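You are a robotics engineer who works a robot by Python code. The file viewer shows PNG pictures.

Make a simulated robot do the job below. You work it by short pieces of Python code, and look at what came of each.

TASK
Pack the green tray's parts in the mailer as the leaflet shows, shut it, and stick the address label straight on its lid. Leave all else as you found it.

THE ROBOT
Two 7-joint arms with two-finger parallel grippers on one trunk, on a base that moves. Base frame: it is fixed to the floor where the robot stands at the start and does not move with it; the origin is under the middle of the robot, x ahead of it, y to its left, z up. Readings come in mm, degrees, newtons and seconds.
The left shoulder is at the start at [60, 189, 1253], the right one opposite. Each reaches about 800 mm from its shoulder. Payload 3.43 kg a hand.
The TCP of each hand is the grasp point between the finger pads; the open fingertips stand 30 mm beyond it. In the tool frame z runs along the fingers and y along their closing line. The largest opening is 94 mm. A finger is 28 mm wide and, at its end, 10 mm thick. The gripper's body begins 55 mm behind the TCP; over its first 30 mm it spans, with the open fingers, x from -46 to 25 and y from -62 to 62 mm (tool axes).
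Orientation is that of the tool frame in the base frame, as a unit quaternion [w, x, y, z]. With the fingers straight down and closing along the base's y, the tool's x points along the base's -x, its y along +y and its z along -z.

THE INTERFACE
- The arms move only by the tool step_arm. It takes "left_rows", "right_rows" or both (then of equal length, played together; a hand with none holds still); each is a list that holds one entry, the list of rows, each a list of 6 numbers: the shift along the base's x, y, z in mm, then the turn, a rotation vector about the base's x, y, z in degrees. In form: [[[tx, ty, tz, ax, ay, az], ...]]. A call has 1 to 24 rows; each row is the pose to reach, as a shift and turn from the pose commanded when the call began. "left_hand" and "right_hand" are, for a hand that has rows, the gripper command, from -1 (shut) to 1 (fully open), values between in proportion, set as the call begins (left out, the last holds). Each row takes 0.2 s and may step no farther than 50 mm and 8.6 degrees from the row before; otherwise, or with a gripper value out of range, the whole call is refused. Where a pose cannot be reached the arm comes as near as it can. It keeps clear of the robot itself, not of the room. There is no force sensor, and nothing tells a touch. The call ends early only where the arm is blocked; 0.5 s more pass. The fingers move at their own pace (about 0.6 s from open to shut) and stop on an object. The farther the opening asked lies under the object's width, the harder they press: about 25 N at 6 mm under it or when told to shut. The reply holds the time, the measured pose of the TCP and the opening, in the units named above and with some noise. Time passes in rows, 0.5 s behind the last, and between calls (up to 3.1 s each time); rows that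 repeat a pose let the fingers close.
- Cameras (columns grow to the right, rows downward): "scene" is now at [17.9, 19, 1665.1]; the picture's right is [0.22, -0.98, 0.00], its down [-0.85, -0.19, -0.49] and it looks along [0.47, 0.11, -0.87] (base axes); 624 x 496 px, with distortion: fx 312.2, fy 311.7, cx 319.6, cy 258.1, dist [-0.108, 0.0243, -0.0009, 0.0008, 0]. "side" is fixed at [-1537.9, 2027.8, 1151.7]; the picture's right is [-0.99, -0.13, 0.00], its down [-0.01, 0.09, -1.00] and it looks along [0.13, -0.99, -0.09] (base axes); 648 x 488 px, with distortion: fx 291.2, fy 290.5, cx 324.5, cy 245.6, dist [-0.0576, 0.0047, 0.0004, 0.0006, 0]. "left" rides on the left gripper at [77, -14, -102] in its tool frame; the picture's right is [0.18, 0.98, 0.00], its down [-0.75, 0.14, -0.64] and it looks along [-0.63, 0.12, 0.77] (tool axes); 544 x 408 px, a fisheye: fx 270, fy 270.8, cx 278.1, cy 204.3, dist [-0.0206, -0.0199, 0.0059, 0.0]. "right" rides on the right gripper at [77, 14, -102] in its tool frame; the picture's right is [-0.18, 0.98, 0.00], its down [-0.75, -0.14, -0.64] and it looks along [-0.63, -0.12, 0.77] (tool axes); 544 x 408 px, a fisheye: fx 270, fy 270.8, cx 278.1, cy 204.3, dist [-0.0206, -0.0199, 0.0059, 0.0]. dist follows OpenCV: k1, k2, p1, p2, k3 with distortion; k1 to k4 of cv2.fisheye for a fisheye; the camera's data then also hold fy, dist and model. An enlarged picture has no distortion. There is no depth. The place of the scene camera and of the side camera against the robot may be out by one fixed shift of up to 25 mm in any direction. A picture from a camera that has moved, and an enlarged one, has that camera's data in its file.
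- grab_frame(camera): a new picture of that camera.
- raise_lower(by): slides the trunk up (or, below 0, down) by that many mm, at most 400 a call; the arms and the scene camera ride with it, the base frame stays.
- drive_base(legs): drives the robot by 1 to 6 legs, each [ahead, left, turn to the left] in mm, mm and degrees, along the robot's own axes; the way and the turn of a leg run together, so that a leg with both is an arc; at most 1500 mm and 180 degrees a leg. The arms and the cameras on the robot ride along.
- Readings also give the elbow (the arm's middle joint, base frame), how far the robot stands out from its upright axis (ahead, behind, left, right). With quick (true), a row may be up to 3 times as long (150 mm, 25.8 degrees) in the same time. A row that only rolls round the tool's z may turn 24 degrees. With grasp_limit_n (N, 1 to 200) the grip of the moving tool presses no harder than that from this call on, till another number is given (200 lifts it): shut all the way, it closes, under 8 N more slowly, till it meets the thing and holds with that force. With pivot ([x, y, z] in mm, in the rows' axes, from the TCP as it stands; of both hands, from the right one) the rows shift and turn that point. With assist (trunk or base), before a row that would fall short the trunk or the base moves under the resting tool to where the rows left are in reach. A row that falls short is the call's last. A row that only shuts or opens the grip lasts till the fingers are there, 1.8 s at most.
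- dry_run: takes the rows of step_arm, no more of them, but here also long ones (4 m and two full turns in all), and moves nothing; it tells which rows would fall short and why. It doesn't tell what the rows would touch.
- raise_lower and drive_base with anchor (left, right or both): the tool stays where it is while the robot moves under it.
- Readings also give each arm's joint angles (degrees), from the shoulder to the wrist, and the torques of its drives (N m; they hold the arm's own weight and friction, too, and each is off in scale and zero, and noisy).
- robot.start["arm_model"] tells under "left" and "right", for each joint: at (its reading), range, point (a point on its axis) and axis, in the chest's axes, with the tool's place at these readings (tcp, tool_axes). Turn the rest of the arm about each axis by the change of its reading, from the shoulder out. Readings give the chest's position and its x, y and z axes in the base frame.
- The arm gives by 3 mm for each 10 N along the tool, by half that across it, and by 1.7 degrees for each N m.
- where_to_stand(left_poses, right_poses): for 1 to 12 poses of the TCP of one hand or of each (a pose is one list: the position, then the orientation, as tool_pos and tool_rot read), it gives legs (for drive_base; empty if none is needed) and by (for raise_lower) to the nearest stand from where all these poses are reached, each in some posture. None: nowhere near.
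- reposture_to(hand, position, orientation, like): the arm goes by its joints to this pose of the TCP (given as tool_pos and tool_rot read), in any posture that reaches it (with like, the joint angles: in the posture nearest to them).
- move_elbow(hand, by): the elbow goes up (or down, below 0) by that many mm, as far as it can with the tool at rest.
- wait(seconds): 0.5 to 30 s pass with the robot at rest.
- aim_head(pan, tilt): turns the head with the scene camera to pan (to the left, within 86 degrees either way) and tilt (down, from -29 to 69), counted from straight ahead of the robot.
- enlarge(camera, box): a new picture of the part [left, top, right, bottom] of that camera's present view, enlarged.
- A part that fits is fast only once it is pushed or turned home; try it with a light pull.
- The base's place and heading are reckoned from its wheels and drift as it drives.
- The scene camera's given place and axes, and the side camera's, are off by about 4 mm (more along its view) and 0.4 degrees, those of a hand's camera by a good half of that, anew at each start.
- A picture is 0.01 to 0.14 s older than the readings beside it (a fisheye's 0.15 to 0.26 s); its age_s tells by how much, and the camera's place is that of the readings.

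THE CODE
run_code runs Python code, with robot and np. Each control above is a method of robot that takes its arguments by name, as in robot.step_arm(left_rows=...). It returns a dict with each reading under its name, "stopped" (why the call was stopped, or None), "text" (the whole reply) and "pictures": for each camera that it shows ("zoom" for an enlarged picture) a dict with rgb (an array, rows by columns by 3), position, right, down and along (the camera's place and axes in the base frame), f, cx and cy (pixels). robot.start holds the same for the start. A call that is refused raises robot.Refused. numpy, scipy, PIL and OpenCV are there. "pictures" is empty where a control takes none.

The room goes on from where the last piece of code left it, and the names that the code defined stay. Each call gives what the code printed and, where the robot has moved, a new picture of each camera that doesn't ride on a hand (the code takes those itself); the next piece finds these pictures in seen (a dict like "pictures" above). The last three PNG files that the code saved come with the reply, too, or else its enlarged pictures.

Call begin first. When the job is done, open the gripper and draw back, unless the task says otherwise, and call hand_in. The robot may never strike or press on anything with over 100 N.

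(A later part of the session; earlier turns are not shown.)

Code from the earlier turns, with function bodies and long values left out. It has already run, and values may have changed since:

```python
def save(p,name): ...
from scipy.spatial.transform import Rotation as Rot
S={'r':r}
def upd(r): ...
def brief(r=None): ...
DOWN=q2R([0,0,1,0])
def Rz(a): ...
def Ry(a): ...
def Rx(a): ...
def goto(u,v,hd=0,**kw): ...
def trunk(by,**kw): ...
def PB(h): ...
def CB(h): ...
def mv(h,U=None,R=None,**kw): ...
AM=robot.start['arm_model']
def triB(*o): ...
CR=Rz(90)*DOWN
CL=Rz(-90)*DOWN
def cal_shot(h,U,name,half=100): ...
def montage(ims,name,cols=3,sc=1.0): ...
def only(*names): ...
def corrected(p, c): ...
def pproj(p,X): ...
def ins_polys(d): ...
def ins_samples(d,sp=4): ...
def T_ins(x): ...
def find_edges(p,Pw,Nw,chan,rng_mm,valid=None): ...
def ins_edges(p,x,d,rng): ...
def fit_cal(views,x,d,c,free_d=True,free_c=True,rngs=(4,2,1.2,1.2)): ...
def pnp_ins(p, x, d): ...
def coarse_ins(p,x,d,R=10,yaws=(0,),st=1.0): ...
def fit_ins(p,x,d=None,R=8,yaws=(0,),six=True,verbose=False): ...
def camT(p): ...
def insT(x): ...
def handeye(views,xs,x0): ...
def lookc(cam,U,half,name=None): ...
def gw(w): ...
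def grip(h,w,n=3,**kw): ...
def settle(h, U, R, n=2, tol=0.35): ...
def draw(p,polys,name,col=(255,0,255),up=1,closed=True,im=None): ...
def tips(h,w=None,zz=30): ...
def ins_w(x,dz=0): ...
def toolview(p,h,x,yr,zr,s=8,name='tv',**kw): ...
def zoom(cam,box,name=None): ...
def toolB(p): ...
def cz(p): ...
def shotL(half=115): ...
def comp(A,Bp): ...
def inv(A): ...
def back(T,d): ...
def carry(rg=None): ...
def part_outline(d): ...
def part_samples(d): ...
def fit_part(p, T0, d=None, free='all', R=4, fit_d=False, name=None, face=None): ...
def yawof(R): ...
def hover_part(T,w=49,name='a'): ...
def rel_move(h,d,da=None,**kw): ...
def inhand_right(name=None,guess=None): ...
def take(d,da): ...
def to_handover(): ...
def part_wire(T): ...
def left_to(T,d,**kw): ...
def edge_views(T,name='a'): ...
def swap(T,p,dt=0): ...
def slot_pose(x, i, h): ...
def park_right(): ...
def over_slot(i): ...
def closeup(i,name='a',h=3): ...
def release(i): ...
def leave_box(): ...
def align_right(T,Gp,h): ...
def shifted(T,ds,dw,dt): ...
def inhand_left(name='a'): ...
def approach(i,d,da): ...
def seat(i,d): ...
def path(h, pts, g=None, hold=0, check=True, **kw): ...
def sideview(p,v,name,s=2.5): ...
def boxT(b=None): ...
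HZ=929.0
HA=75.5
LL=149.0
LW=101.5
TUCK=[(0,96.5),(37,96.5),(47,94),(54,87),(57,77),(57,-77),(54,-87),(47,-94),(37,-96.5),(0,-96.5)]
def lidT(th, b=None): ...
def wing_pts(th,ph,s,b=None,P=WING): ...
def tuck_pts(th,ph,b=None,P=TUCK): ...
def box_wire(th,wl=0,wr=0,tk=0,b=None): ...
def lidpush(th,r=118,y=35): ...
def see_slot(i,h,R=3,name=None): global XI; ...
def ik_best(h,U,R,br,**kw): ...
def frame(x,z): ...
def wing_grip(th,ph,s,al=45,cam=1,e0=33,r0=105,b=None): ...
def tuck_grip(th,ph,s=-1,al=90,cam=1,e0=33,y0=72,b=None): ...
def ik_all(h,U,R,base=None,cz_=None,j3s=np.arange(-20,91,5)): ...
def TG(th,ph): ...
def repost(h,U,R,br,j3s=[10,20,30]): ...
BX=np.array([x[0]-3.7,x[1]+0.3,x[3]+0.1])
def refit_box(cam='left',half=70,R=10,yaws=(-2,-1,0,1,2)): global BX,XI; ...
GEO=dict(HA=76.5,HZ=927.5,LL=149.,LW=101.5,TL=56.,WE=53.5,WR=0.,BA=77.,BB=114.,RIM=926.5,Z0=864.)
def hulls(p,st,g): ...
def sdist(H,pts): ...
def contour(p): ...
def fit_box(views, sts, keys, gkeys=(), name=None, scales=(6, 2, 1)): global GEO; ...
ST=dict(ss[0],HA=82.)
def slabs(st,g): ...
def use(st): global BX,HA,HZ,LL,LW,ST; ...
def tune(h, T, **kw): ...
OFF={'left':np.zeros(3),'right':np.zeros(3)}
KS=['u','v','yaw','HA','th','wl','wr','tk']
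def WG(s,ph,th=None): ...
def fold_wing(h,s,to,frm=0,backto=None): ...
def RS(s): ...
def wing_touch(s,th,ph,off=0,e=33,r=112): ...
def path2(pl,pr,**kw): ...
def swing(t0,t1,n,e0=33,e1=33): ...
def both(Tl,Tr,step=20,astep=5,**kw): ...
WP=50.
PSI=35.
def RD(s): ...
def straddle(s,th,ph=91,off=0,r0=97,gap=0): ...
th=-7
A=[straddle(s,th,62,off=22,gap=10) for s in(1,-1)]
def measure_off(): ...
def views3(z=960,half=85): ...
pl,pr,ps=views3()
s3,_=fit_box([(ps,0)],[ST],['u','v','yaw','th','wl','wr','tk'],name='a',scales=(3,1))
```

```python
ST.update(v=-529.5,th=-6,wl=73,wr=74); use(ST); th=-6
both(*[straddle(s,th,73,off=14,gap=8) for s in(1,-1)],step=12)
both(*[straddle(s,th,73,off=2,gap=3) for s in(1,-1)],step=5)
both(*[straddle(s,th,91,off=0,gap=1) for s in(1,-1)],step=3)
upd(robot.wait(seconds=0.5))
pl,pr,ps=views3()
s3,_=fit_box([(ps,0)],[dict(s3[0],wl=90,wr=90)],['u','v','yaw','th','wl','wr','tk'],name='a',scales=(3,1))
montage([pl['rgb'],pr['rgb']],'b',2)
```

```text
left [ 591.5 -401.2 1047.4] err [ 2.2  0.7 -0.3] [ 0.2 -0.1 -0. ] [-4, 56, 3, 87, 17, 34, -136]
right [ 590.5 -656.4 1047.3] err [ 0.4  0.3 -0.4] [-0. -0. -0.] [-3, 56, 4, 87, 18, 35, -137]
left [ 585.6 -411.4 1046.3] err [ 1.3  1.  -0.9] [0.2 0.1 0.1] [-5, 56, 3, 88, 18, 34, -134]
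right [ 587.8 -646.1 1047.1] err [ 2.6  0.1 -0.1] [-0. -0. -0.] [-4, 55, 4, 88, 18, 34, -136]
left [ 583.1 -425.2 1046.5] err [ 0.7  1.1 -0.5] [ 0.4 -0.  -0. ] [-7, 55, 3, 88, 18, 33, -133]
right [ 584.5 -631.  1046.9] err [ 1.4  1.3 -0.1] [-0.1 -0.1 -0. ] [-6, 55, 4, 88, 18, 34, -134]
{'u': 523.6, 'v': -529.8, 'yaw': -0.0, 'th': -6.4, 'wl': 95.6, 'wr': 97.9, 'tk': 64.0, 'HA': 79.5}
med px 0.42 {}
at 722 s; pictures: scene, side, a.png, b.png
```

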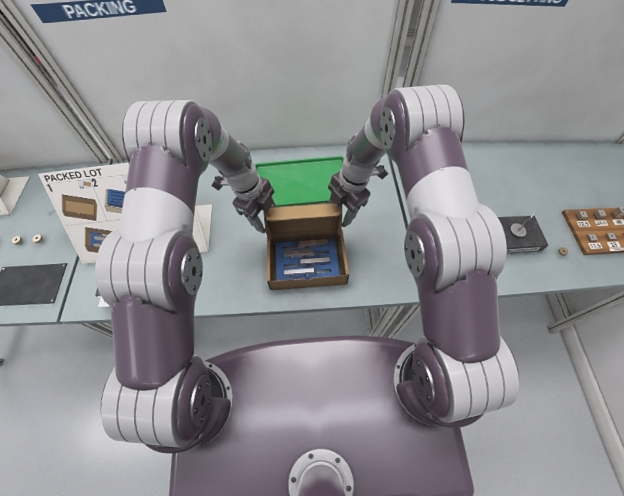

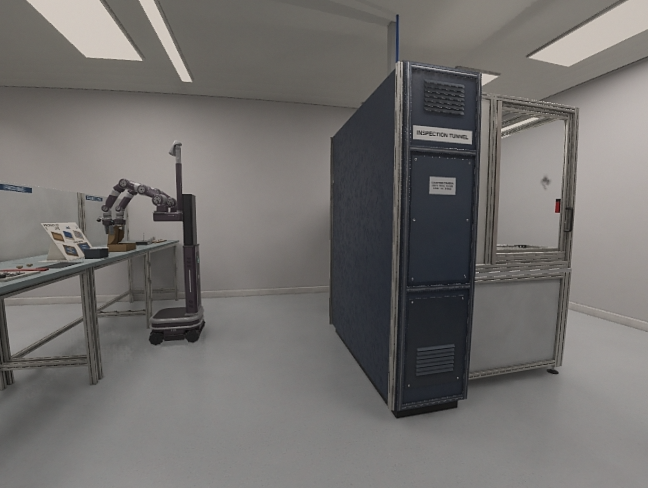

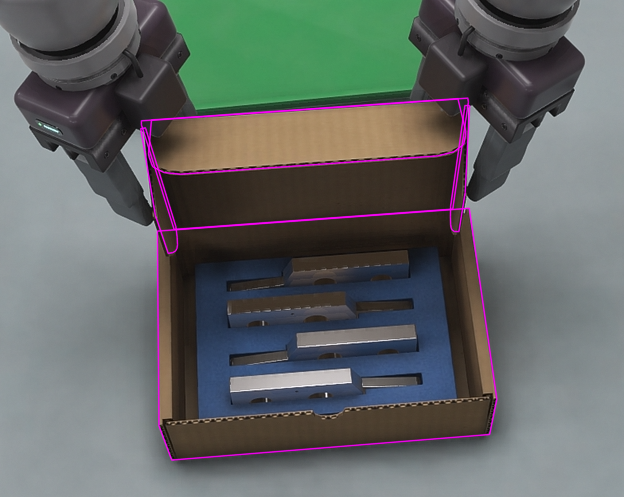

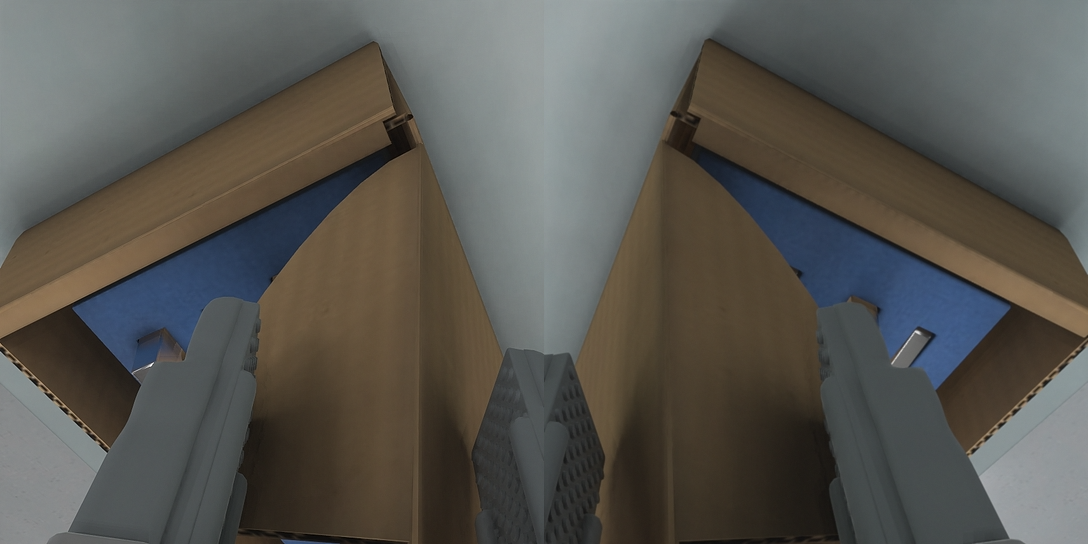

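```python
def swing(t0,t1,n,ph=91,**kw):
    ts=np.linspace(t0,t1,n+1)[1:]
    path2([straddle(1,t,ph,**kw) for t in ts],[straddle(-1,t,ph,**kw) for t in ts])
swing(-6,-36,15)
upd(robot.wait(seconds=0.5))
pl,pr,ps=views3(950,70)
save(ps,'a.png'); montage([pl['rgb'],pr['rgb']],'b',2)
s3,_=fit_box([(ps,0)],[dict(s3[0],wl=92,wr=92,th=-35)],['u','v','yaw','th'],scales=(3,1))
```

```text
left [ 536.2 -426.7 1029.6] err [ 1.9 -0.3 -0. ] [ 0.1 -0.2  0.1] [-8, 50, 9, 98, 25, 23, -140]
right [ 535.5 -632.5 1030.1] err [0.5 0.1 0.5] [ 0.  -0.2 -0.2] [-6, 49, 10, 97, 25, 24, -142]
{'u': 515.9, 'v': -529.7, 'yaw': 0.3, 'th': -32.2, 'wl': 92.0, 'wr': 92.0, 'tk': 64.0, 'HA': 79.5}
med px 0.53 {}
at 725 s; pictures: scene, side, a.png, b.png
```

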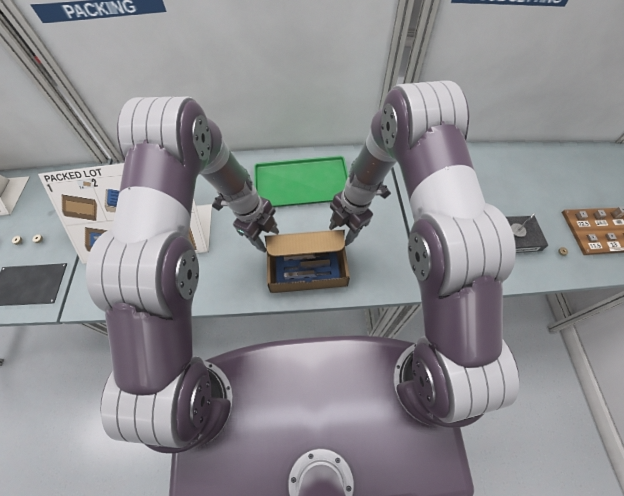

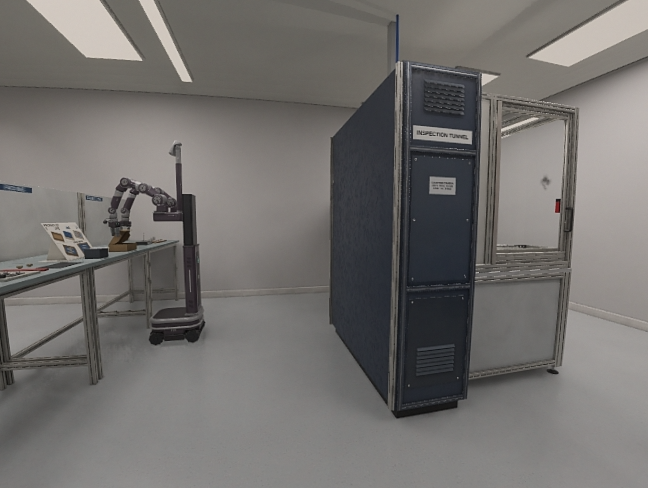

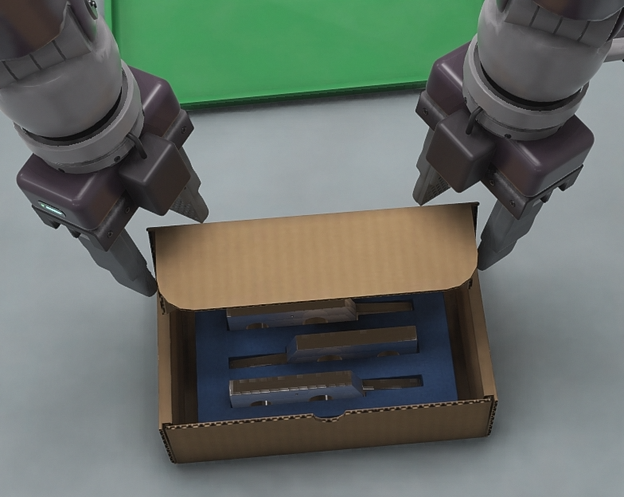

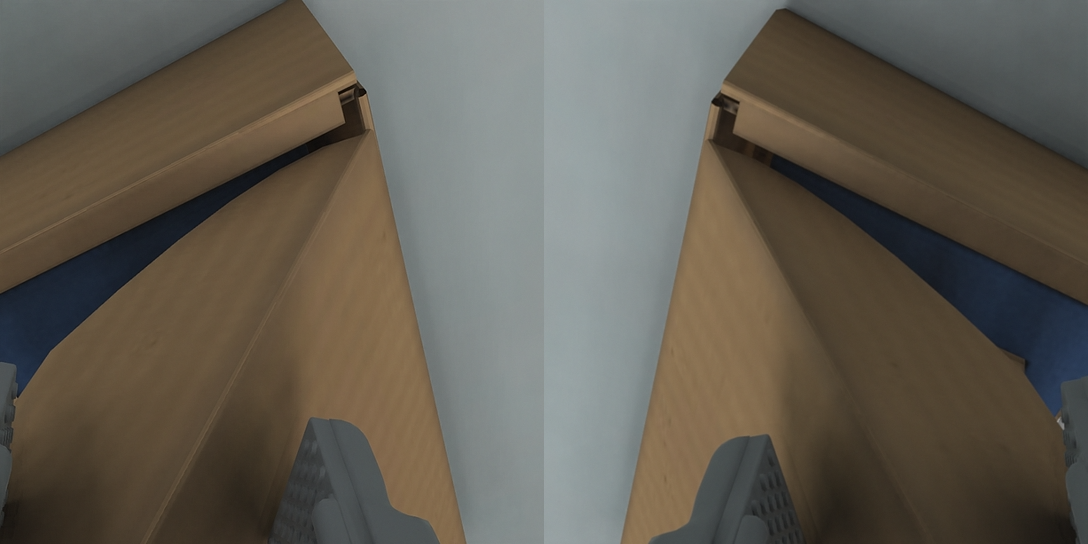

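```python
ST.update(u=517.2,HA=78.5,yaw=0.3); use(ST)
swing(-32,-49,12,r0=96)
upd(robot.wait(seconds=0.5))
pl,pr,ps=views3(945,75)
save(ps,'a.png'); montage([pl['rgb'],pr['rgb']],'b',2)
s3,_=fit_box([(ps,0)],[dict(s3[0],th=-47,HA=78.5)],['u','v','yaw','th'],scales=(3,1))
```

```text
left [ 511.4 -425.8 1014.9] err [1.6 0.6 0.5] [ 0.2 -0.3  0.1] [-8, 48, 13, 101, 32, 18, -147]
right [ 513.3 -632.6 1016.5] err [2.4 0.1 2.1] [ 0.  -0.2 -0.3] [-7, 48, 14, 100, 32, 19, -148]
{'u': 508.6, 'v': -529.7, 'yaw': 0.7, 'th': -46.4, 'wl': 92.0, 'wr': 92.0, 'tk': 64.0, 'HA': 78.5}
med px 5.25 {}
at 729 s; pictures: scene, side, a.png, b.png
```

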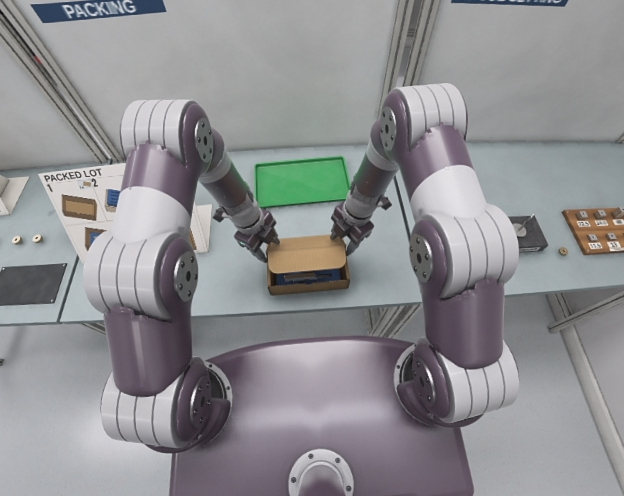

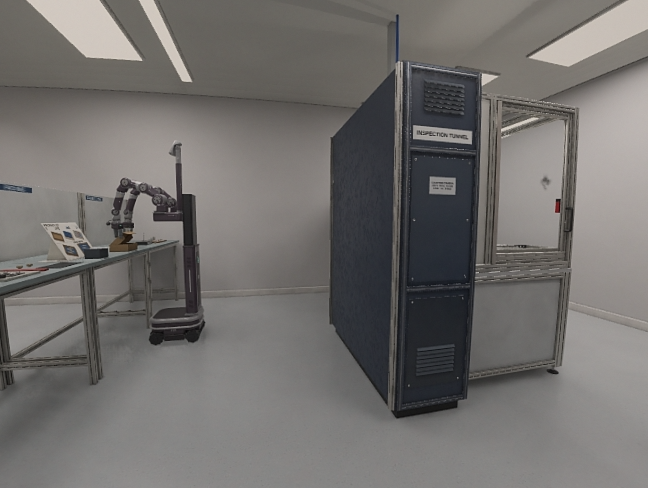

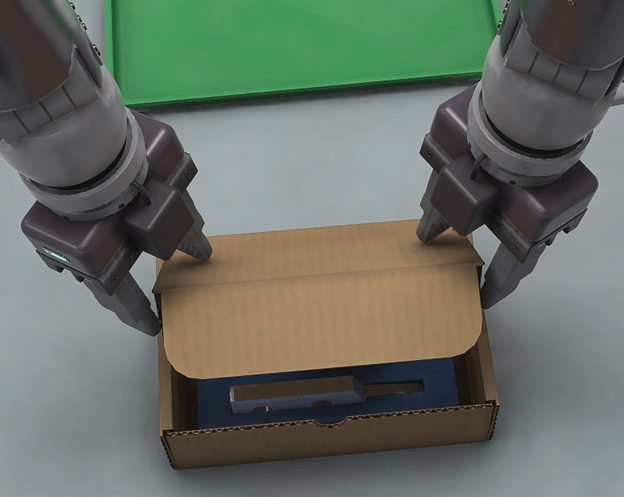

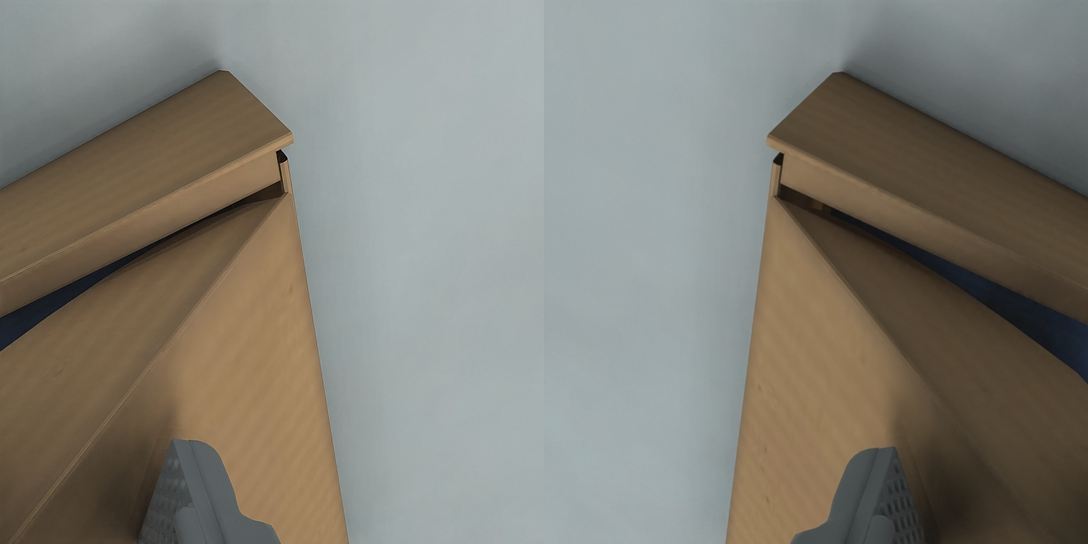

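```python
ST.update(u=510.5,HA=75.5,yaw=0.5,th=-46); use(ST)
R=RD(1); y=R.apply([0,1,0]); sg=1 if y[0]<0 else -1
P2=CB('left')[0]-OFF['left']+R.apply([-11.5,-sg*WP/2,29]); d=P2-lidT(0)[0]
r0=np.hypot(d[0],d[2]); t0=np.degrees(np.arctan2(d[0],d[2]))-0.9; print(r0,t0)
swing(t0,-64,12,ph=90,r0=r0,off=0.7)
upd(robot.wait(seconds=0.5))
pl,pr,ps=views3(935,85)
save(ps,'a.png'); montage([pl['rgb'],pr['rgb']],'b',2)
s3,_=fit_box([(ps,0)],[dict(s3[0],th=-63,HA=75.5)],['u','v','yaw'],scales=(3,1))
```

```text
89.22853210970763 -44.96642568310762
left [ 492.2 -425.1  991.8] err [0.5 0.2 1.1] [ 0.2 -0.3 -0.2] [-8, 48, 19, 100, 41, 15, -156]
right [ 496.  -633.6  992.4] err [2.5 0.5 1.7] [-0.1 -0.3 -0.5] [-7, 47, 20, 99, 41, 15, -158]
{'u': 506.6, 'v': -529.5, 'yaw': 0.7, 'th': -63.0, 'wl': 92.0, 'wr': 92.0, 'tk': 64.0, 'HA': 75.5}
med px 16.77 {}
at 732 s; pictures: scene, side, a.png, b.png
```

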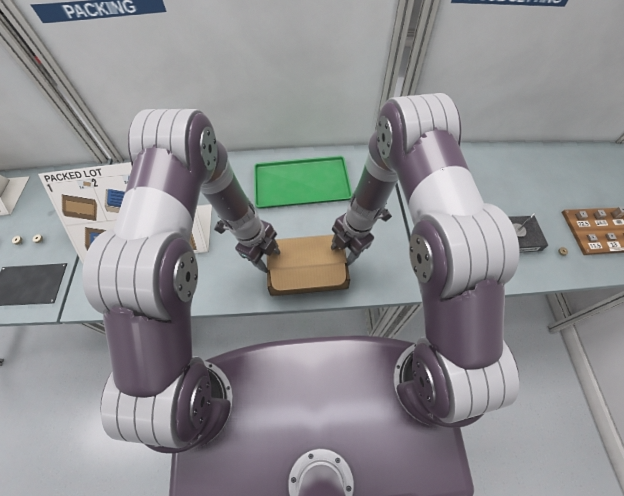

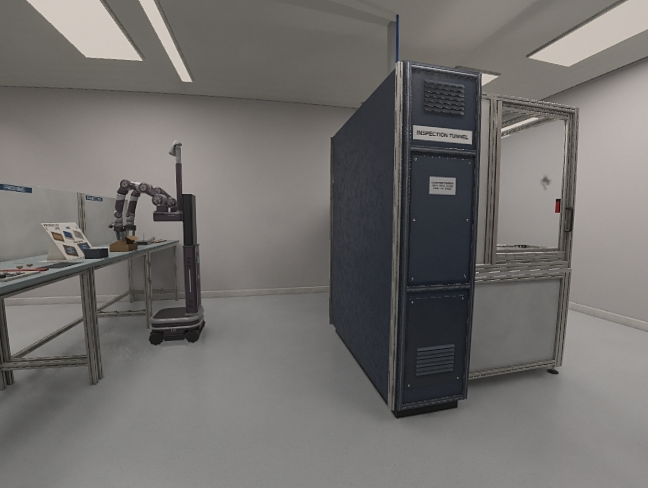

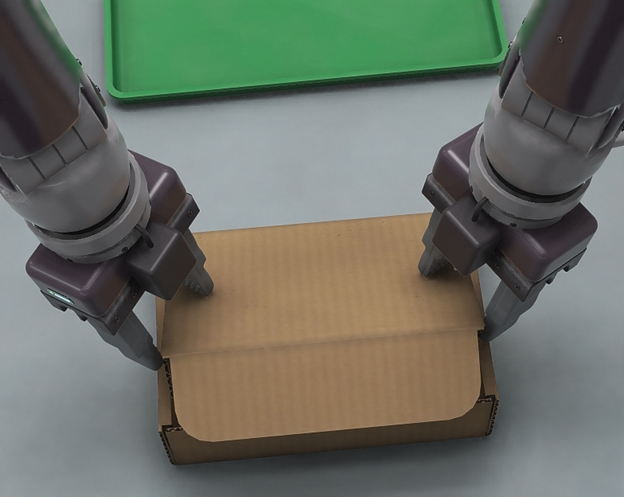

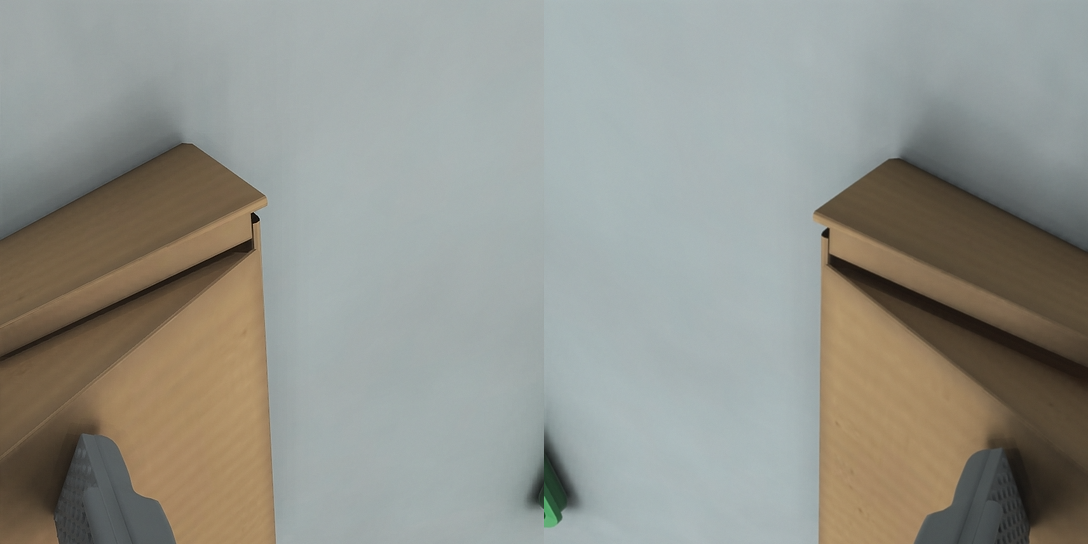

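```python
cur=[(CB(h)[0]-OFF[h],CB(h)[1]) for h in('left','right')]
both((cur[0][0]+[0,8,0.5],cur[0][1]),(cur[1][0]+[0,-8,0.5],cur[1][1]),step=2)
both((cur[0][0]+[12,14,25],cur[0][1]),(cur[1][0]+[12,-14,25],cur[1][1]),step=4)
both((cur[0][0]+[30,60,90],cur[0][1]),(cur[1][0]+[30,-60,90],cur[1][1]),step=15)
mv('left',[490,-330,1060],Rx(-35)*CL,step=20,g=1)
upd(robot.wait(seconds=1))
pl=lookc('left',[500,-490,935],120); ps=lookc('scene',[510,-530,950],55)
ST.update(u=508,th=-60,wl=89,wr=89,HA=76)
s2,_=fit_box([(pl,0)],[ST],['u','v','yaw','th','tk','HA'],name='b')
s3,_=fit_box([(ps,0)],[s2[0]],['u','v','yaw'],name='a',scales=(3,1))
```

```text
left [ 493.  -417.5  991.8] err [ 1.4 -0.2  0.6] [ 0.1 -0.1 -0.1] [-7, 47, 20, 100, 41, 15, -158]
right [ 494.3 -641.8  993.1] err [0.8 0.3 1.9] [ 0.1 -0.1 -0.4] [-6, 47, 20, 99, 40, 16, -158]
left [ 505.5 -411.2 1015.9] err [1.8 0.1 0.2] [ 0.2 -0.1 -0.3] [-6, 46, 15, 102, 32, 18, -150]
right [ 507.8 -647.4 1016.5] err [2.3 0.6 0.8] [ 0.  -0.2 -0.5] [-5, 46, 16, 101, 32, 19, -151]
left [ 522.3 -365.5 1081.7] err [ 0.6 -0.2  1. ] [ 0.2 -0.1 -0.3] [1, 40, 10, 103, 21, 28, -144]
right [ 526.3 -694.4 1079.8] err [ 2.8 -0.3 -0.9] [ 0.  -0.2 -0.5] [2, 40, 11, 102, 21, 29, -146]
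left at [ 492.8 -329.1 1059.1] err [ 2.8  0.9 -0.9] [-0.1 -0.  -0.1] w 94.0 J [19, 47, 15, 100, 52, 44, -155]
{'u': 508.0, 'v': -530.0, 'yaw': 0.8, 'th': -53.0, 'wl': 89.0, 'wr': 89.0, 'tk': 62.7, 'HA': 74.7}
med px 0.48 {}
{'u': 506.6, 'v': -529.5, 'yaw': 0.8, 'th': -53.0, 'wl': 89.0, 'wr': 89.0, 'tk': 62.7, 'HA': 74.7}
med px 0.81 {}
at 740 s; pictures: scene, side, b.png, a.png
```

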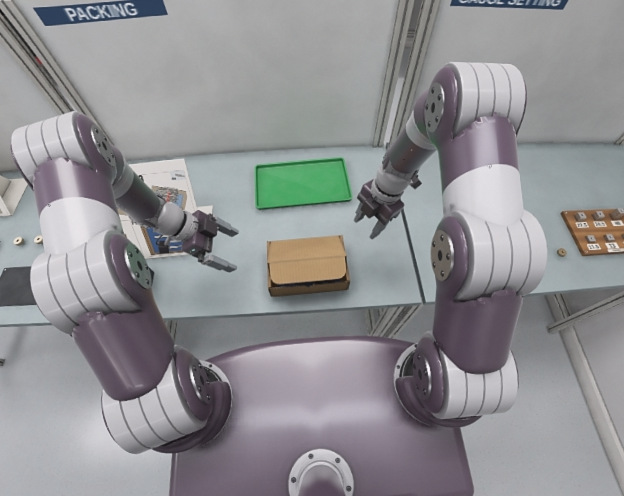

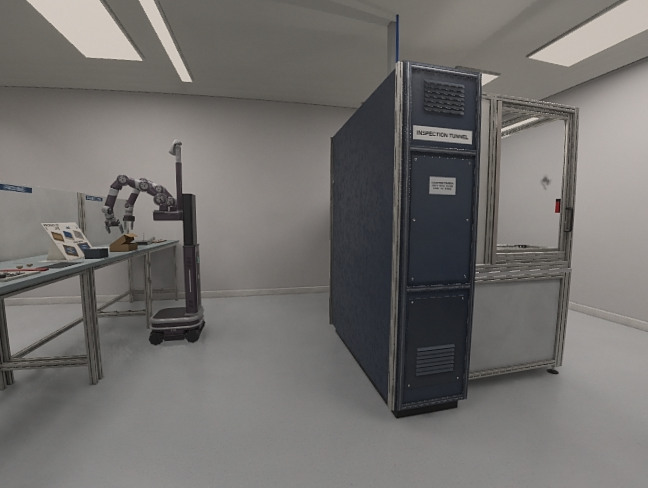

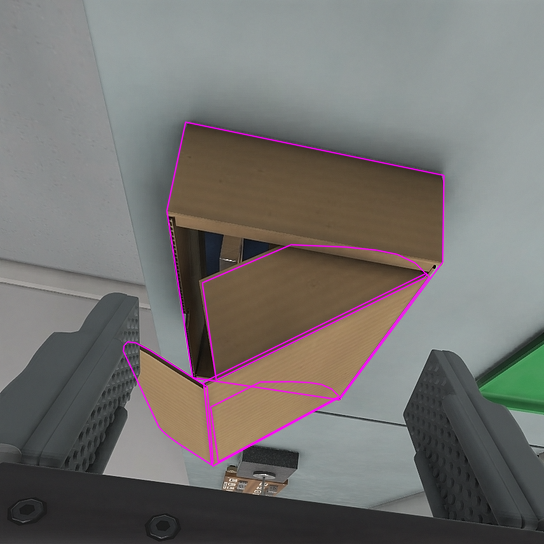

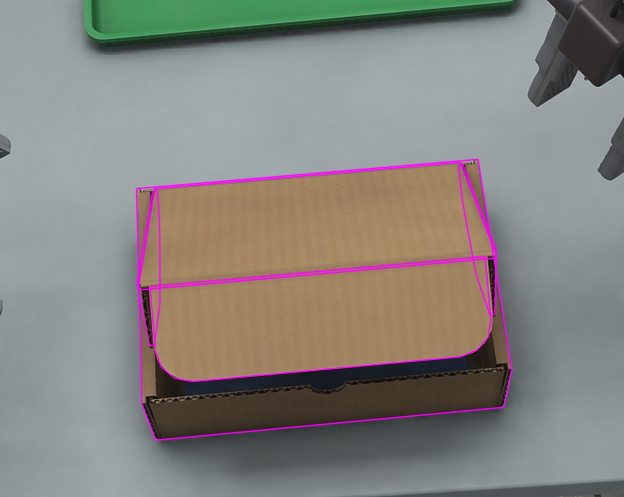

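```python
print(GEO); print(BX); print(s2[0])
brief()
```

```text
{'HA': np.float64(81.97709346976198), 'HZ': np.float64(925.8433705761745), 'LL': np.float64(149.05322878108979), 'LW': np.float64(102.97587825100862), 'TL': np.float64(56.17365976507293), 'WE': np.float64(51.75377782765395), 'WR': np.float64(-1.490843380921738), 'BA': 78, 'BB': np.float64(115.33356058270819), 'RIM': np.float64(925.095811037431), 'Z0': np.float64(863.2920545328877)}
[ 510.5 -529.5    0.5]
{'u': np.float64(507.9745210528354), 'v': np.float64(-529.9989204489659), 'yaw': np.float64(0.8320736023666851), 'th': np.float64(-52.97489318084327), 'wl': 89, 'wr': 89, 'tk': np.float64(62.6776738957393), 'HA': np.float64(74.74035206001227)}
left [ 576.1 -140.9 1058.4] z [ 0.196 -0.54  -0.818] y [0.94 0.34 0.  ] w 94.0 J [18.5, 47.0, 15.0, 99.7, 51.6, 43.9, -154.8]
right [ 731.6 -472.  1079.9] z [-0.057  0.164 -0.985] y [-0.576 -0.811 -0.102] w 49.9 J [2.3, 40.5, 11.7, 101.6, 21.7, 28.1, -146.6]
stopped None t 740.4 base [239.7, -471.6, 20.2] chest [240.2, -471.4, 1321.8]
at 740 s; pictures: none, as the robot has not moved
```

```python
use(s2[0])
ps=robot.grab_frame(camera='scene')['pictures']['scene']
pl=robot.grab_frame(camera='left')['pictures']['left']
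pr=robot.grab_frame(camera='right')['pictures']['right']
montage([ps['rgb'],pl['rgb'],pr['rgb']],'a',3)
a=lookc('left',[500,-530,960],130); b=lookc('scene',[500,-530,960],70); c=lookc('right',[500,-530,960],130)
montage([a['rgb'],b['rgb'],c['rgb']],'b',2)
print(TUCK,PB('left'),PB('right'))
print(DOWN.as_matrix(),CR.as_matrix(),CL.as_matrix())
```

```text
[(0, 96.5), (37, 96.5), (47, 94), (54, 87), (57, 77), (57, -77), (54, -87), (47, -94), (37, -96.5), (0, -96.5)] (array([ 493.16628064, -329.44049484, 1058.4       ]), Rotation.from_matrix(array([[ 0.00175245,  0.99999826, -0.00063759],
                            [ 0.8183408 , -0.00180055, -0.57473045],
                            [-0.5747306 ,  0.00048542, -0.81834253]]))) (array([ 526.04561372, -693.75685387, 1079.9       ]), Rotation.from_matrix(array([[ 0.57459939, -0.81843062,  0.00261934],
                            [-0.80624482, -0.56548793,  0.17376044],
                            [-0.14072966, -0.10195447, -0.98478447]])))
[[-1.  0.  0.]
 [ 0.  1.  0.]
 [ 0.  0. -1.]] [[-0. -1.  0.]
 [-1.  0.  0.]
 [-0.  0. -1.]] [[-0.  1.  0.]
 [ 1.  0.  0.]
 [ 0.  0. -1.]]
at 740 s; pictures: a.png, b.png
```

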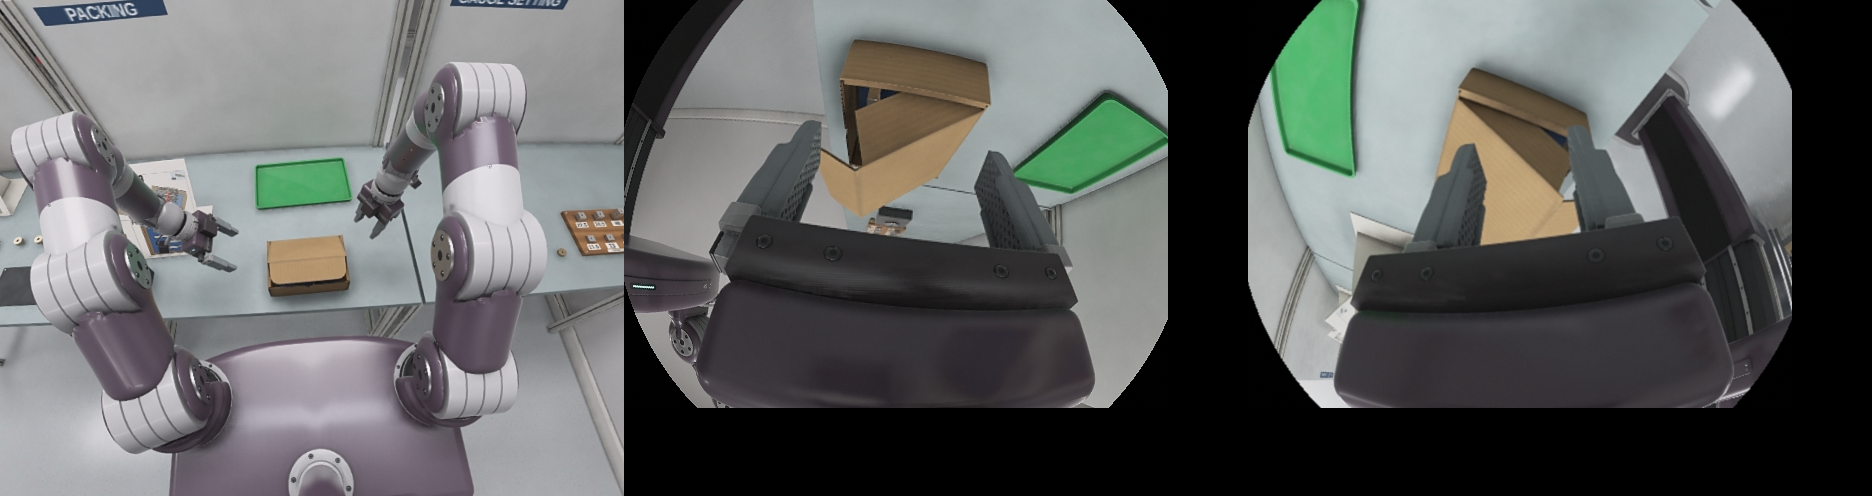

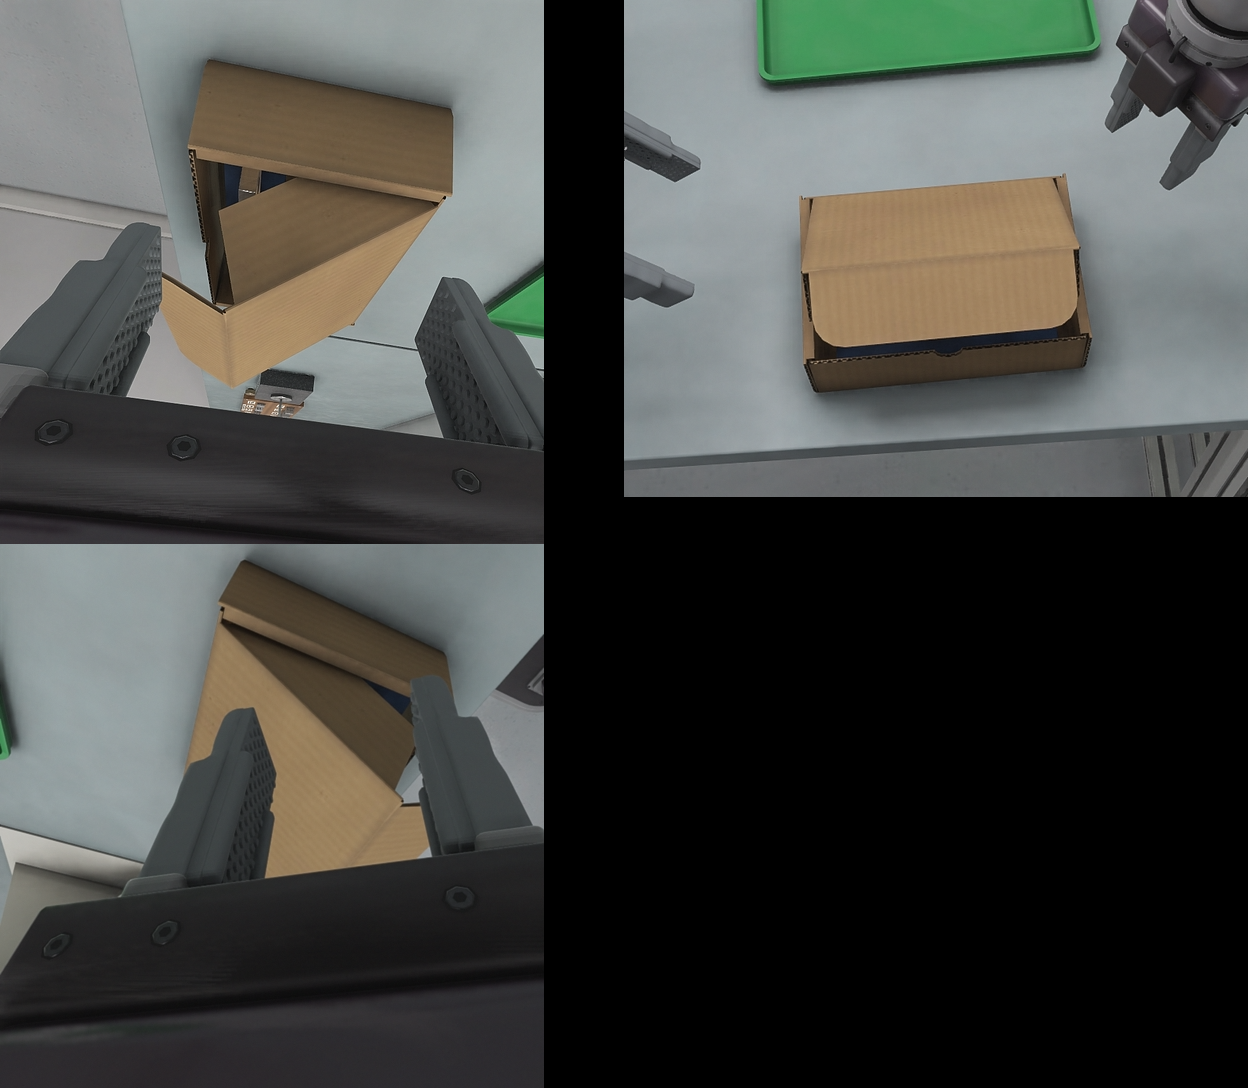

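```python
def corner(al,ph,e,w=55.,lift=0.,db=0):
    # returns TCP pose for the right hand: near tip on the tuck at e from the crease, far tip on the lid
    a=np.radians(al); d=np.array([-np.cos(a),np.sin(a)]); n=np.array([np.sin(a),np.cos(a)])
    C=np.array([HA,HZ])+LL*d
    p=np.radians(ph-al); t=np.array([-np.cos(p),-np.sin(p)]); m=np.array([-np.sin(p),np.cos(p)])
    P1=C+e*t+1.5*m
    q=C+1.5*n-P1; b=-q@d; r=-b+np.sqrt(b*b-q@q+w*w); P2=C+1.5*n-r*d
    be=np.degrees(np.arctan2(*(P2-P1)[::-1]))+db
    R=Ry(-be)*CR
    c=np.array([np.cos(np.radians(be)),np.sin(np.radians(be))])
    mid=P2-c*w/2
    T=comp(boxT(),(np.array([mid[0],0,mid[1]])-R.apply([0,0,29.5+lift]),R))
    return T,dict(be=be,r=r,P1=P1,P2=P2,tip=C+56*t)
sched=[(37,63,40),(34,75,40),(31,87,38),(28,98,35),(25,104,33),(21,105,31),(15,101,26),(10,94,17),(5,88,8),(0,85,1)]
for s_ in sched:
    T,i=corner(*s_); m=ik_best('right',T[0],T[1],1,j3s=[0,10,20])
    print(s_,np.round(T[0],1),{k:np.round(v,1).tolist() for k,v in i.items()},round(m[0],1),None if m[2] is None else np.round(m[2]).astype(int).tolist())
def backstop(a,z=908,tilt=15):
    R=Ry(tilt)*DOWN
    return comp(boxT(),(np.array([a,0,z])-R.apply([12,0,27]),R))
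for z in (908,1000):
    T=backstop(77,z); m=ik_best('left',T[0],T[1],1,j3s=[0,10,20]); print(np.round(T[0],1),m)
```

```text
(37, 63, 40) [ 452.2 -530.8 1030.9] {'be': 4.5, 'r': 21.7, 'P1': [-80.9, 999.4], 'P2': [-26.1, 1003.7], 'tip': [-94.6, 991.0]} 42.9 [-30, 41, 20, 104, -12, 11, -49]
(34, 75, 40) [ 448.6 -530.9 1018.8] {'be': 12.3, 'r': 26.2, 'P1': [-80.0, 984.1], 'P2': [-26.3, 995.8], 'tip': [-91.1, 972.5]} 37.4 [-33, 42, 20, 110, -110, 7, 52]
(31, 87, 38) [ 451.6 -530.8 1007.5] {'be': 14.7, 'r': 34.9, 'P1': [-75.5, 971.9], 'P2': [-22.3, 985.9], 'tip': [-84.3, 956.2]} 33.6 [-33, 45, 20, 110, -130, 10, 73]
(28, 98, 35) [ 457.7 -530.7  998.5] {'be': 13.4, 'r': 44.6, 'P1': [-70.2, 963.4], 'P2': [-16.7, 976.2], 'tip': [-76.0, 943.2]} 39.6 [-32, 47, 20, 107, -124, 9, 66]
(25, 104, 33) [ 460.  -530.7  991.7] {'be': 13.0, 'r': 49.9, 'P1': [-68.1, 956.7], 'P2': [-14.5, 969.1], 'tip': [-71.0, 933.9]} 40.0 [-32, 48, 20, 106, -124, 8, 65]
(21, 105, 31) [ 458.2 -530.7  984. ] {'be': 14.4, 'r': 51.4, 'P1': [-69.1, 948.6], 'P2': [-15.9, 962.2], 'tip': [-70.3, 923.6]} 29.3 [-33, 49, 20, 106, -135, 11, 76]
(15, 101, 26) [ 454.5 -530.8  974.1] {'be': 14.8, 'r': 51.2, 'P1': [-72.5, 938.6], 'P2': [-19.4, 952.6], 'tip': [-73.1, 908.6]} 23.8 [-33, 51, 20, 106, -140, 12, 83]
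(10, 94, 17) [ 454.8 -530.8  968.7] {'be': 9.7, 'r': 51.5, 'P1': [-75.3, 935.0], 'P2': [-21.1, 944.3], 'tip': [-77.9, 896.0]} 44.8 [-32, 52, 20, 102, -117, 6, 57]
(5, 88, 8) [ 456.7 -530.7  962.8] {'be': 4.9, 'r': 52.4, 'P1': [-76.2, 931.1], 'P2': [-21.4, 935.8], 'tip': [-80.6, 883.3]} 46.0 [-30, 53, 20, 98, -28, 5, -33]
(0, 85, 1) [ 458.3 -530.7  955.6] {'be': 2.5, 'r': 53.4, 'P1': [-75.9, 925.0], 'P2': [-20.9, 927.3], 'tip': [-79.2, 870.1]} 46.0 [-29, 55, 20, 95, -8, 8, -53]
[ 603.5 -528.6  931. ] (-99, 1, None)
[ 603.5 -528.6 1023. ] (-17.25831411029658, 1, array([-20.,  82.,   0.,  40.,   5.,  72.,  18.]))
at 740 s; pictures: none, as the robot has not moved
```

```python
res=[]
for bu in (60,100,130):
  for bv in (-525,-570,-610):
    for zc in (1180,1220,1260,1300):
      row=[]
      for tilt in (5,12):
        m=[max([(x[0],x[2]) for x in ik_all('left',*backstop(77,z,tilt),base=(bu,bv,0),cz_=zc,j3s=[0,10,20]) if x[1]==1] or [(-99,None)],key=lambda x:x[0]) for z in (908,1000)]
        row+= [round(m[0][0]),round(m[1][0])]
      js=[]
      for s_ in (sched[0],sched[2],sched[5],sched[-1]):
        T,_=corner(*s_); o=[x for x in ik_all('right',*T,base=(bu,bv,0),cz_=zc,j3s=[20]) if x[1]==1]
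        js.append((round(o[0][0]),int(o[0][2][3]),int(o[0][2][4]),int(o[0][2][5])) if o else None)
      print(bu,bv,zc,row,js)
print(AM['left']['range'])
```

```text
60 -525 1180 [0, -10, -14, -23] [(22, 105, -4, 33), (34, 113, -28, 17), (35, 112, -33, 14), (31, 103, -3, 24)]
60 -525 1220 [3, -5, -12, -19] [(29, 106, -5, 26), (34, 113, -45, 11), (36, 111, -54, 9), (36, 101, -4, 19)]
60 -525 1260 [5, -1, -11, -15] [(35, 106, -7, 20), (35, 112, -78, 8), (37, 110, -91, 7), (41, 99, -5, 14)]
60 -525 1300 [6, 2, -12, -12] [(41, 104, -9, 14), (37, 110, -115, 9), (40, 107, -122, 9), (45, 96, -6, 10)]
60 -570 1180 [3, -7, -10, -20] [(19, 98, -4, 36), (34, 107, -26, 21), (37, 105, -28, 18), (27, 96, -3, 28)]
60 -570 1220 [6, -2, -7, -15] [(25, 99, -5, 30), (39, 107, -36, 16), (41, 105, -40, 14), (32, 95, -4, 23)]
60 -570 1260 [9, 2, -6, -11] [(31, 99, -6, 24), (41, 106, -53, 11), (44, 103, -59, 10), (36, 93, -4, 19)]
60 -570 1300 [10, 6, -5, -8] [(36, 98, -8, 19), (43, 104, -77, 9), (46, 101, -83, 9), (40, 90, -5, 15)]
60 -610 1180 [5, -5, -8, -17] [(15, 91, -5, 40), (30, 100, -24, 25), (32, 99, -25, 23), (23, 89, -3, 32)]
60 -610 1220 [9, 0, -5, -13] [(21, 92, -5, 34), (35, 100, -30, 20), (37, 98, -32, 18), (28, 88, -3, 27)]
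60 -610 1260 [11, 4, -3, -9] [(27, 92, -6, 28), (39, 99, -40, 16), (41, 96, -42, 14), (32, 86, -4, 23)]
60 -610 1300 [13, 8, -2, -6] [(32, 91, -7, 23), (42, 97, -53, 13), (43, 94, -55, 12), (35, 83, -4, 20)]
100 -525 1180 [8, -2, -3, -13] [(26, 113, -5, 29), (26, 121, -38, 14), (27, 120, -48, 11), (36, 111, -4, 19)]
100 -525 1220 [12, 3, 0, -9] [(33, 114, -7, 21), (26, 121, -69, 9), (28, 119, -86, 8), (37, 110, -6, 13)]
100 -525 1260 [15, 7, 2, -5] [(33, 114, -10, 15), (27, 120, -111, 9), (29, 118, -124, 10), (39, 108, -9, 8)]
100 -525 1300 [16, 11, 3, -1] [(34, 113, -16, 9), (28, 118, -136, 13), (23, 115, -141, 13), (42, 105, -19, 4)]
100 -570 1180 [11, 0, 0, -11] [(23, 106, -5, 32), (33, 114, -33, 19), (34, 113, -37, 16), (32, 105, -4, 23)]
100 -570 1220 [15, 5, 3, -6] [(30, 107, -7, 25), (33, 114, -49, 13), (35, 112, -57, 11), (38, 104, -5, 17)]
100 -570 1260 [18, 10, 5, -2] [(36, 107, -9, 19), (34, 113, -75, 10), (36, 111, -87, 10), (42, 101, -7, 13)]
100 -570 1300 [20, 14, 7, 2] [(41, 106, -12, 14), (36, 111, -105, 10), (39, 108, -113, 10), (46, 98, -10, 9)]
100 -610 1180 [13, 2, 2, -9] [(19, 100, -5, 36), (32, 107, -28, 23), (35, 106, -31, 20), (28, 98, -4, 27)]
100 -610 1220 [17, 7, 5, -4] [(26, 101, -6, 29), (37, 107, -38, 18), (40, 105, -42, 15), (33, 97, -4, 22)]
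100 -610 1260 [20, 12, 8, 0] [(31, 100, -8, 24), (41, 106, -53, 14), (43, 104, -59, 12), (37, 95, -5, 18)]
100 -610 1300 [22, 16, 9, 4] [(37, 99, -10, 18), (43, 104, -73, 11), (44, 101, -79, 11), (41, 91, -7, 14)]
130 -525 1180 [14, 2, 3, -8] [(28, 119, -6, 26), (21, 126, -47, 13), (22, 125, -62, 10), (30, 117, -5, 15)]
130 -525 1220 [18, 8, 6, -3] [(27, 120, -8, 18), (20, 127, -87, 9), (22, 125, -107, 9), (31, 116, -9, 9)]
130 -525 1260 [21, 13, 9, 2] [(27, 120, -14, 11), (22, 125, -126, 12), (24, 123, -136, 13), (33, 114, -24, 3)]
130 -525 1300 [23, 17, 11, 5] [(29, 118, -32, 5), (20, 123, -144, 16), (16, 120, -148, 17), (36, 110, -128, 2)]
130 -570 1180 [17, 5, 6, -5] [(25, 112, -6, 30), (28, 119, -38, 17), (29, 118, -45, 14), (36, 110, -5, 19)]
130 -570 1220 [21, 10, 9, 0] [(33, 113, -8, 22), (28, 119, -59, 12), (29, 118, -72, 11), (38, 109, -7, 14)]
130 -570 1260 [24, 15, 12, 4] [(34, 113, -11, 16), (29, 118, -92, 11), (31, 116, -104, 11), (40, 107, -11, 9)]
130 -570 1300 [26, 20, 14, 8] [(35, 112, -18, 10), (31, 116, -119, 12), (34, 113, -126, 13), (43, 104, -19, 5)]
130 -610 1180 [19, 7, 7, -4] [(22, 105, -6, 33), (33, 112, -32, 22), (36, 111, -36, 19), (31, 104, -4, 24)]
130 -610 1220 [23, 12, 11, 2] [(28, 106, -7, 27), (35, 112, -44, 16), (37, 110, -51, 14), (37, 102, -6, 18)]
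130 -610 1260 [26, 17, 14, 6] [(35, 106, -9, 20), (36, 111, -63, 13), (38, 109, -72, 12), (41, 100, -7, 14)]
130 -610 1300 [28, 22, 16, 10] [(40, 105, -13, 15), (38, 109, -87, 11), (41, 106, -95, 11), (45, 97, -10, 10)]
[[-129.0, 129.0], [-18.0, 155.0], [-26.0, 95.0], [2.0, 147.0], [-164.0, 164.0], [-115.0, 55.0], [-172.0, 172.0]]
at 740 s; pictures: none, as the robot has not moved
```

```python
goto(100,-610,anchor='both')
trunk(1235-S['r']['chest position'][2],anchor='both')
print(PB('left')[0],PB('right')[0]); brief()
upd(robot.aim_head(pan=12,tilt=62))
```

```text
base [  97.3 -611.8    0.2] stopped None out [481.0, 261.0, 457.0, 267.0]
chest [302.7, -537.4, 1236.9] None
[ 493.07265649 -328.23582288 1058.6       ] [ 526.63568474 -691.84326661 1082.4       ]
left [ 575.6 -139.8 1058.6] z [ 0.193 -0.539 -0.82 ] y [ 0.941  0.34  -0.002] w 94.0 J [32.0, 36.1, 11.0, 104.1, 36.3, 55.1, -150.4]
right [ 731.5 -470.  1082.4] z [-0.059  0.163 -0.985] y [-0.576 -0.812 -0.099] w 49.9 J [-10.8, 24.1, 13.6, 107.6, 17.8, 33.9, -128.9]
stopped None t 745.0 base [300.6, -541.5, 20.2] chest [302.7, -537.4, 1236.9]
at 746 s; pictures: scene, side
```

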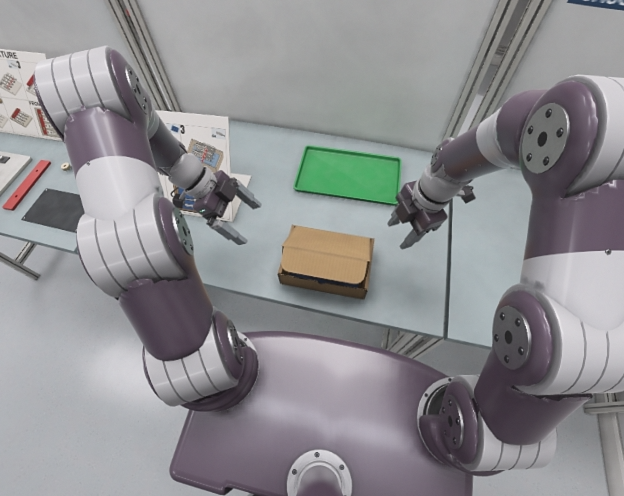

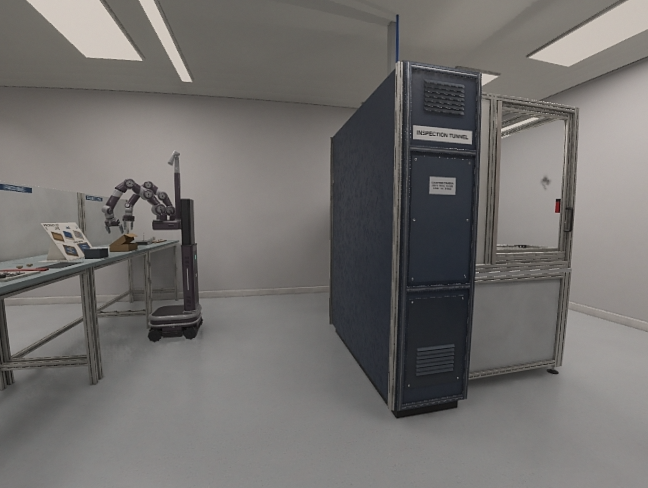

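```python
a=lookc('left',[500,-530,960],130); b=lookc('scene',[500,-530,950],70); c=lookc('right',[500,-530,960],130)
s3,_=fit_box([(a,0),(b,0),(c,0)],[ST],['u','v','yaw','th','tk','HA'],name='a')
fit_box([(a,0)],[s3[0]],['u','v','th','tk','HA']);fit_box([(b,0)],[s3[0]],['u','v','yaw']);fit_box([(c,0)],[s3[0]],['u','v']);
```

```text
{'u': 506.9, 'v': -528.1, 'yaw': 0.8, 'th': -52.9, 'wl': 89.0, 'wr': 89.0, 'tk': 64.1, 'HA': 75.8}
med px 2.02 {}
{'u': 508.5, 'v': -528.1, 'yaw': 0.8, 'th': -53.1, 'wl': 89.0, 'wr': 89.0, 'tk': 62.9, 'HA': 74.9}
med px 0.6 {}
{'u': 506.3, 'v': -529.7, 'yaw': 0.8, 'th': -52.9, 'wl': 89.0, 'wr': 89.0, 'tk': 64.1, 'HA': 75.8}
med px 0.79 {}
{'u': 507.0, 'v': -527.6, 'yaw': 0.8, 'th': -52.9, 'wl': 89.0, 'wr': 89.0, 'tk': 64.1, 'HA': 75.8}
med px 5.47 {}
at 746 s; pictures: a.png
```

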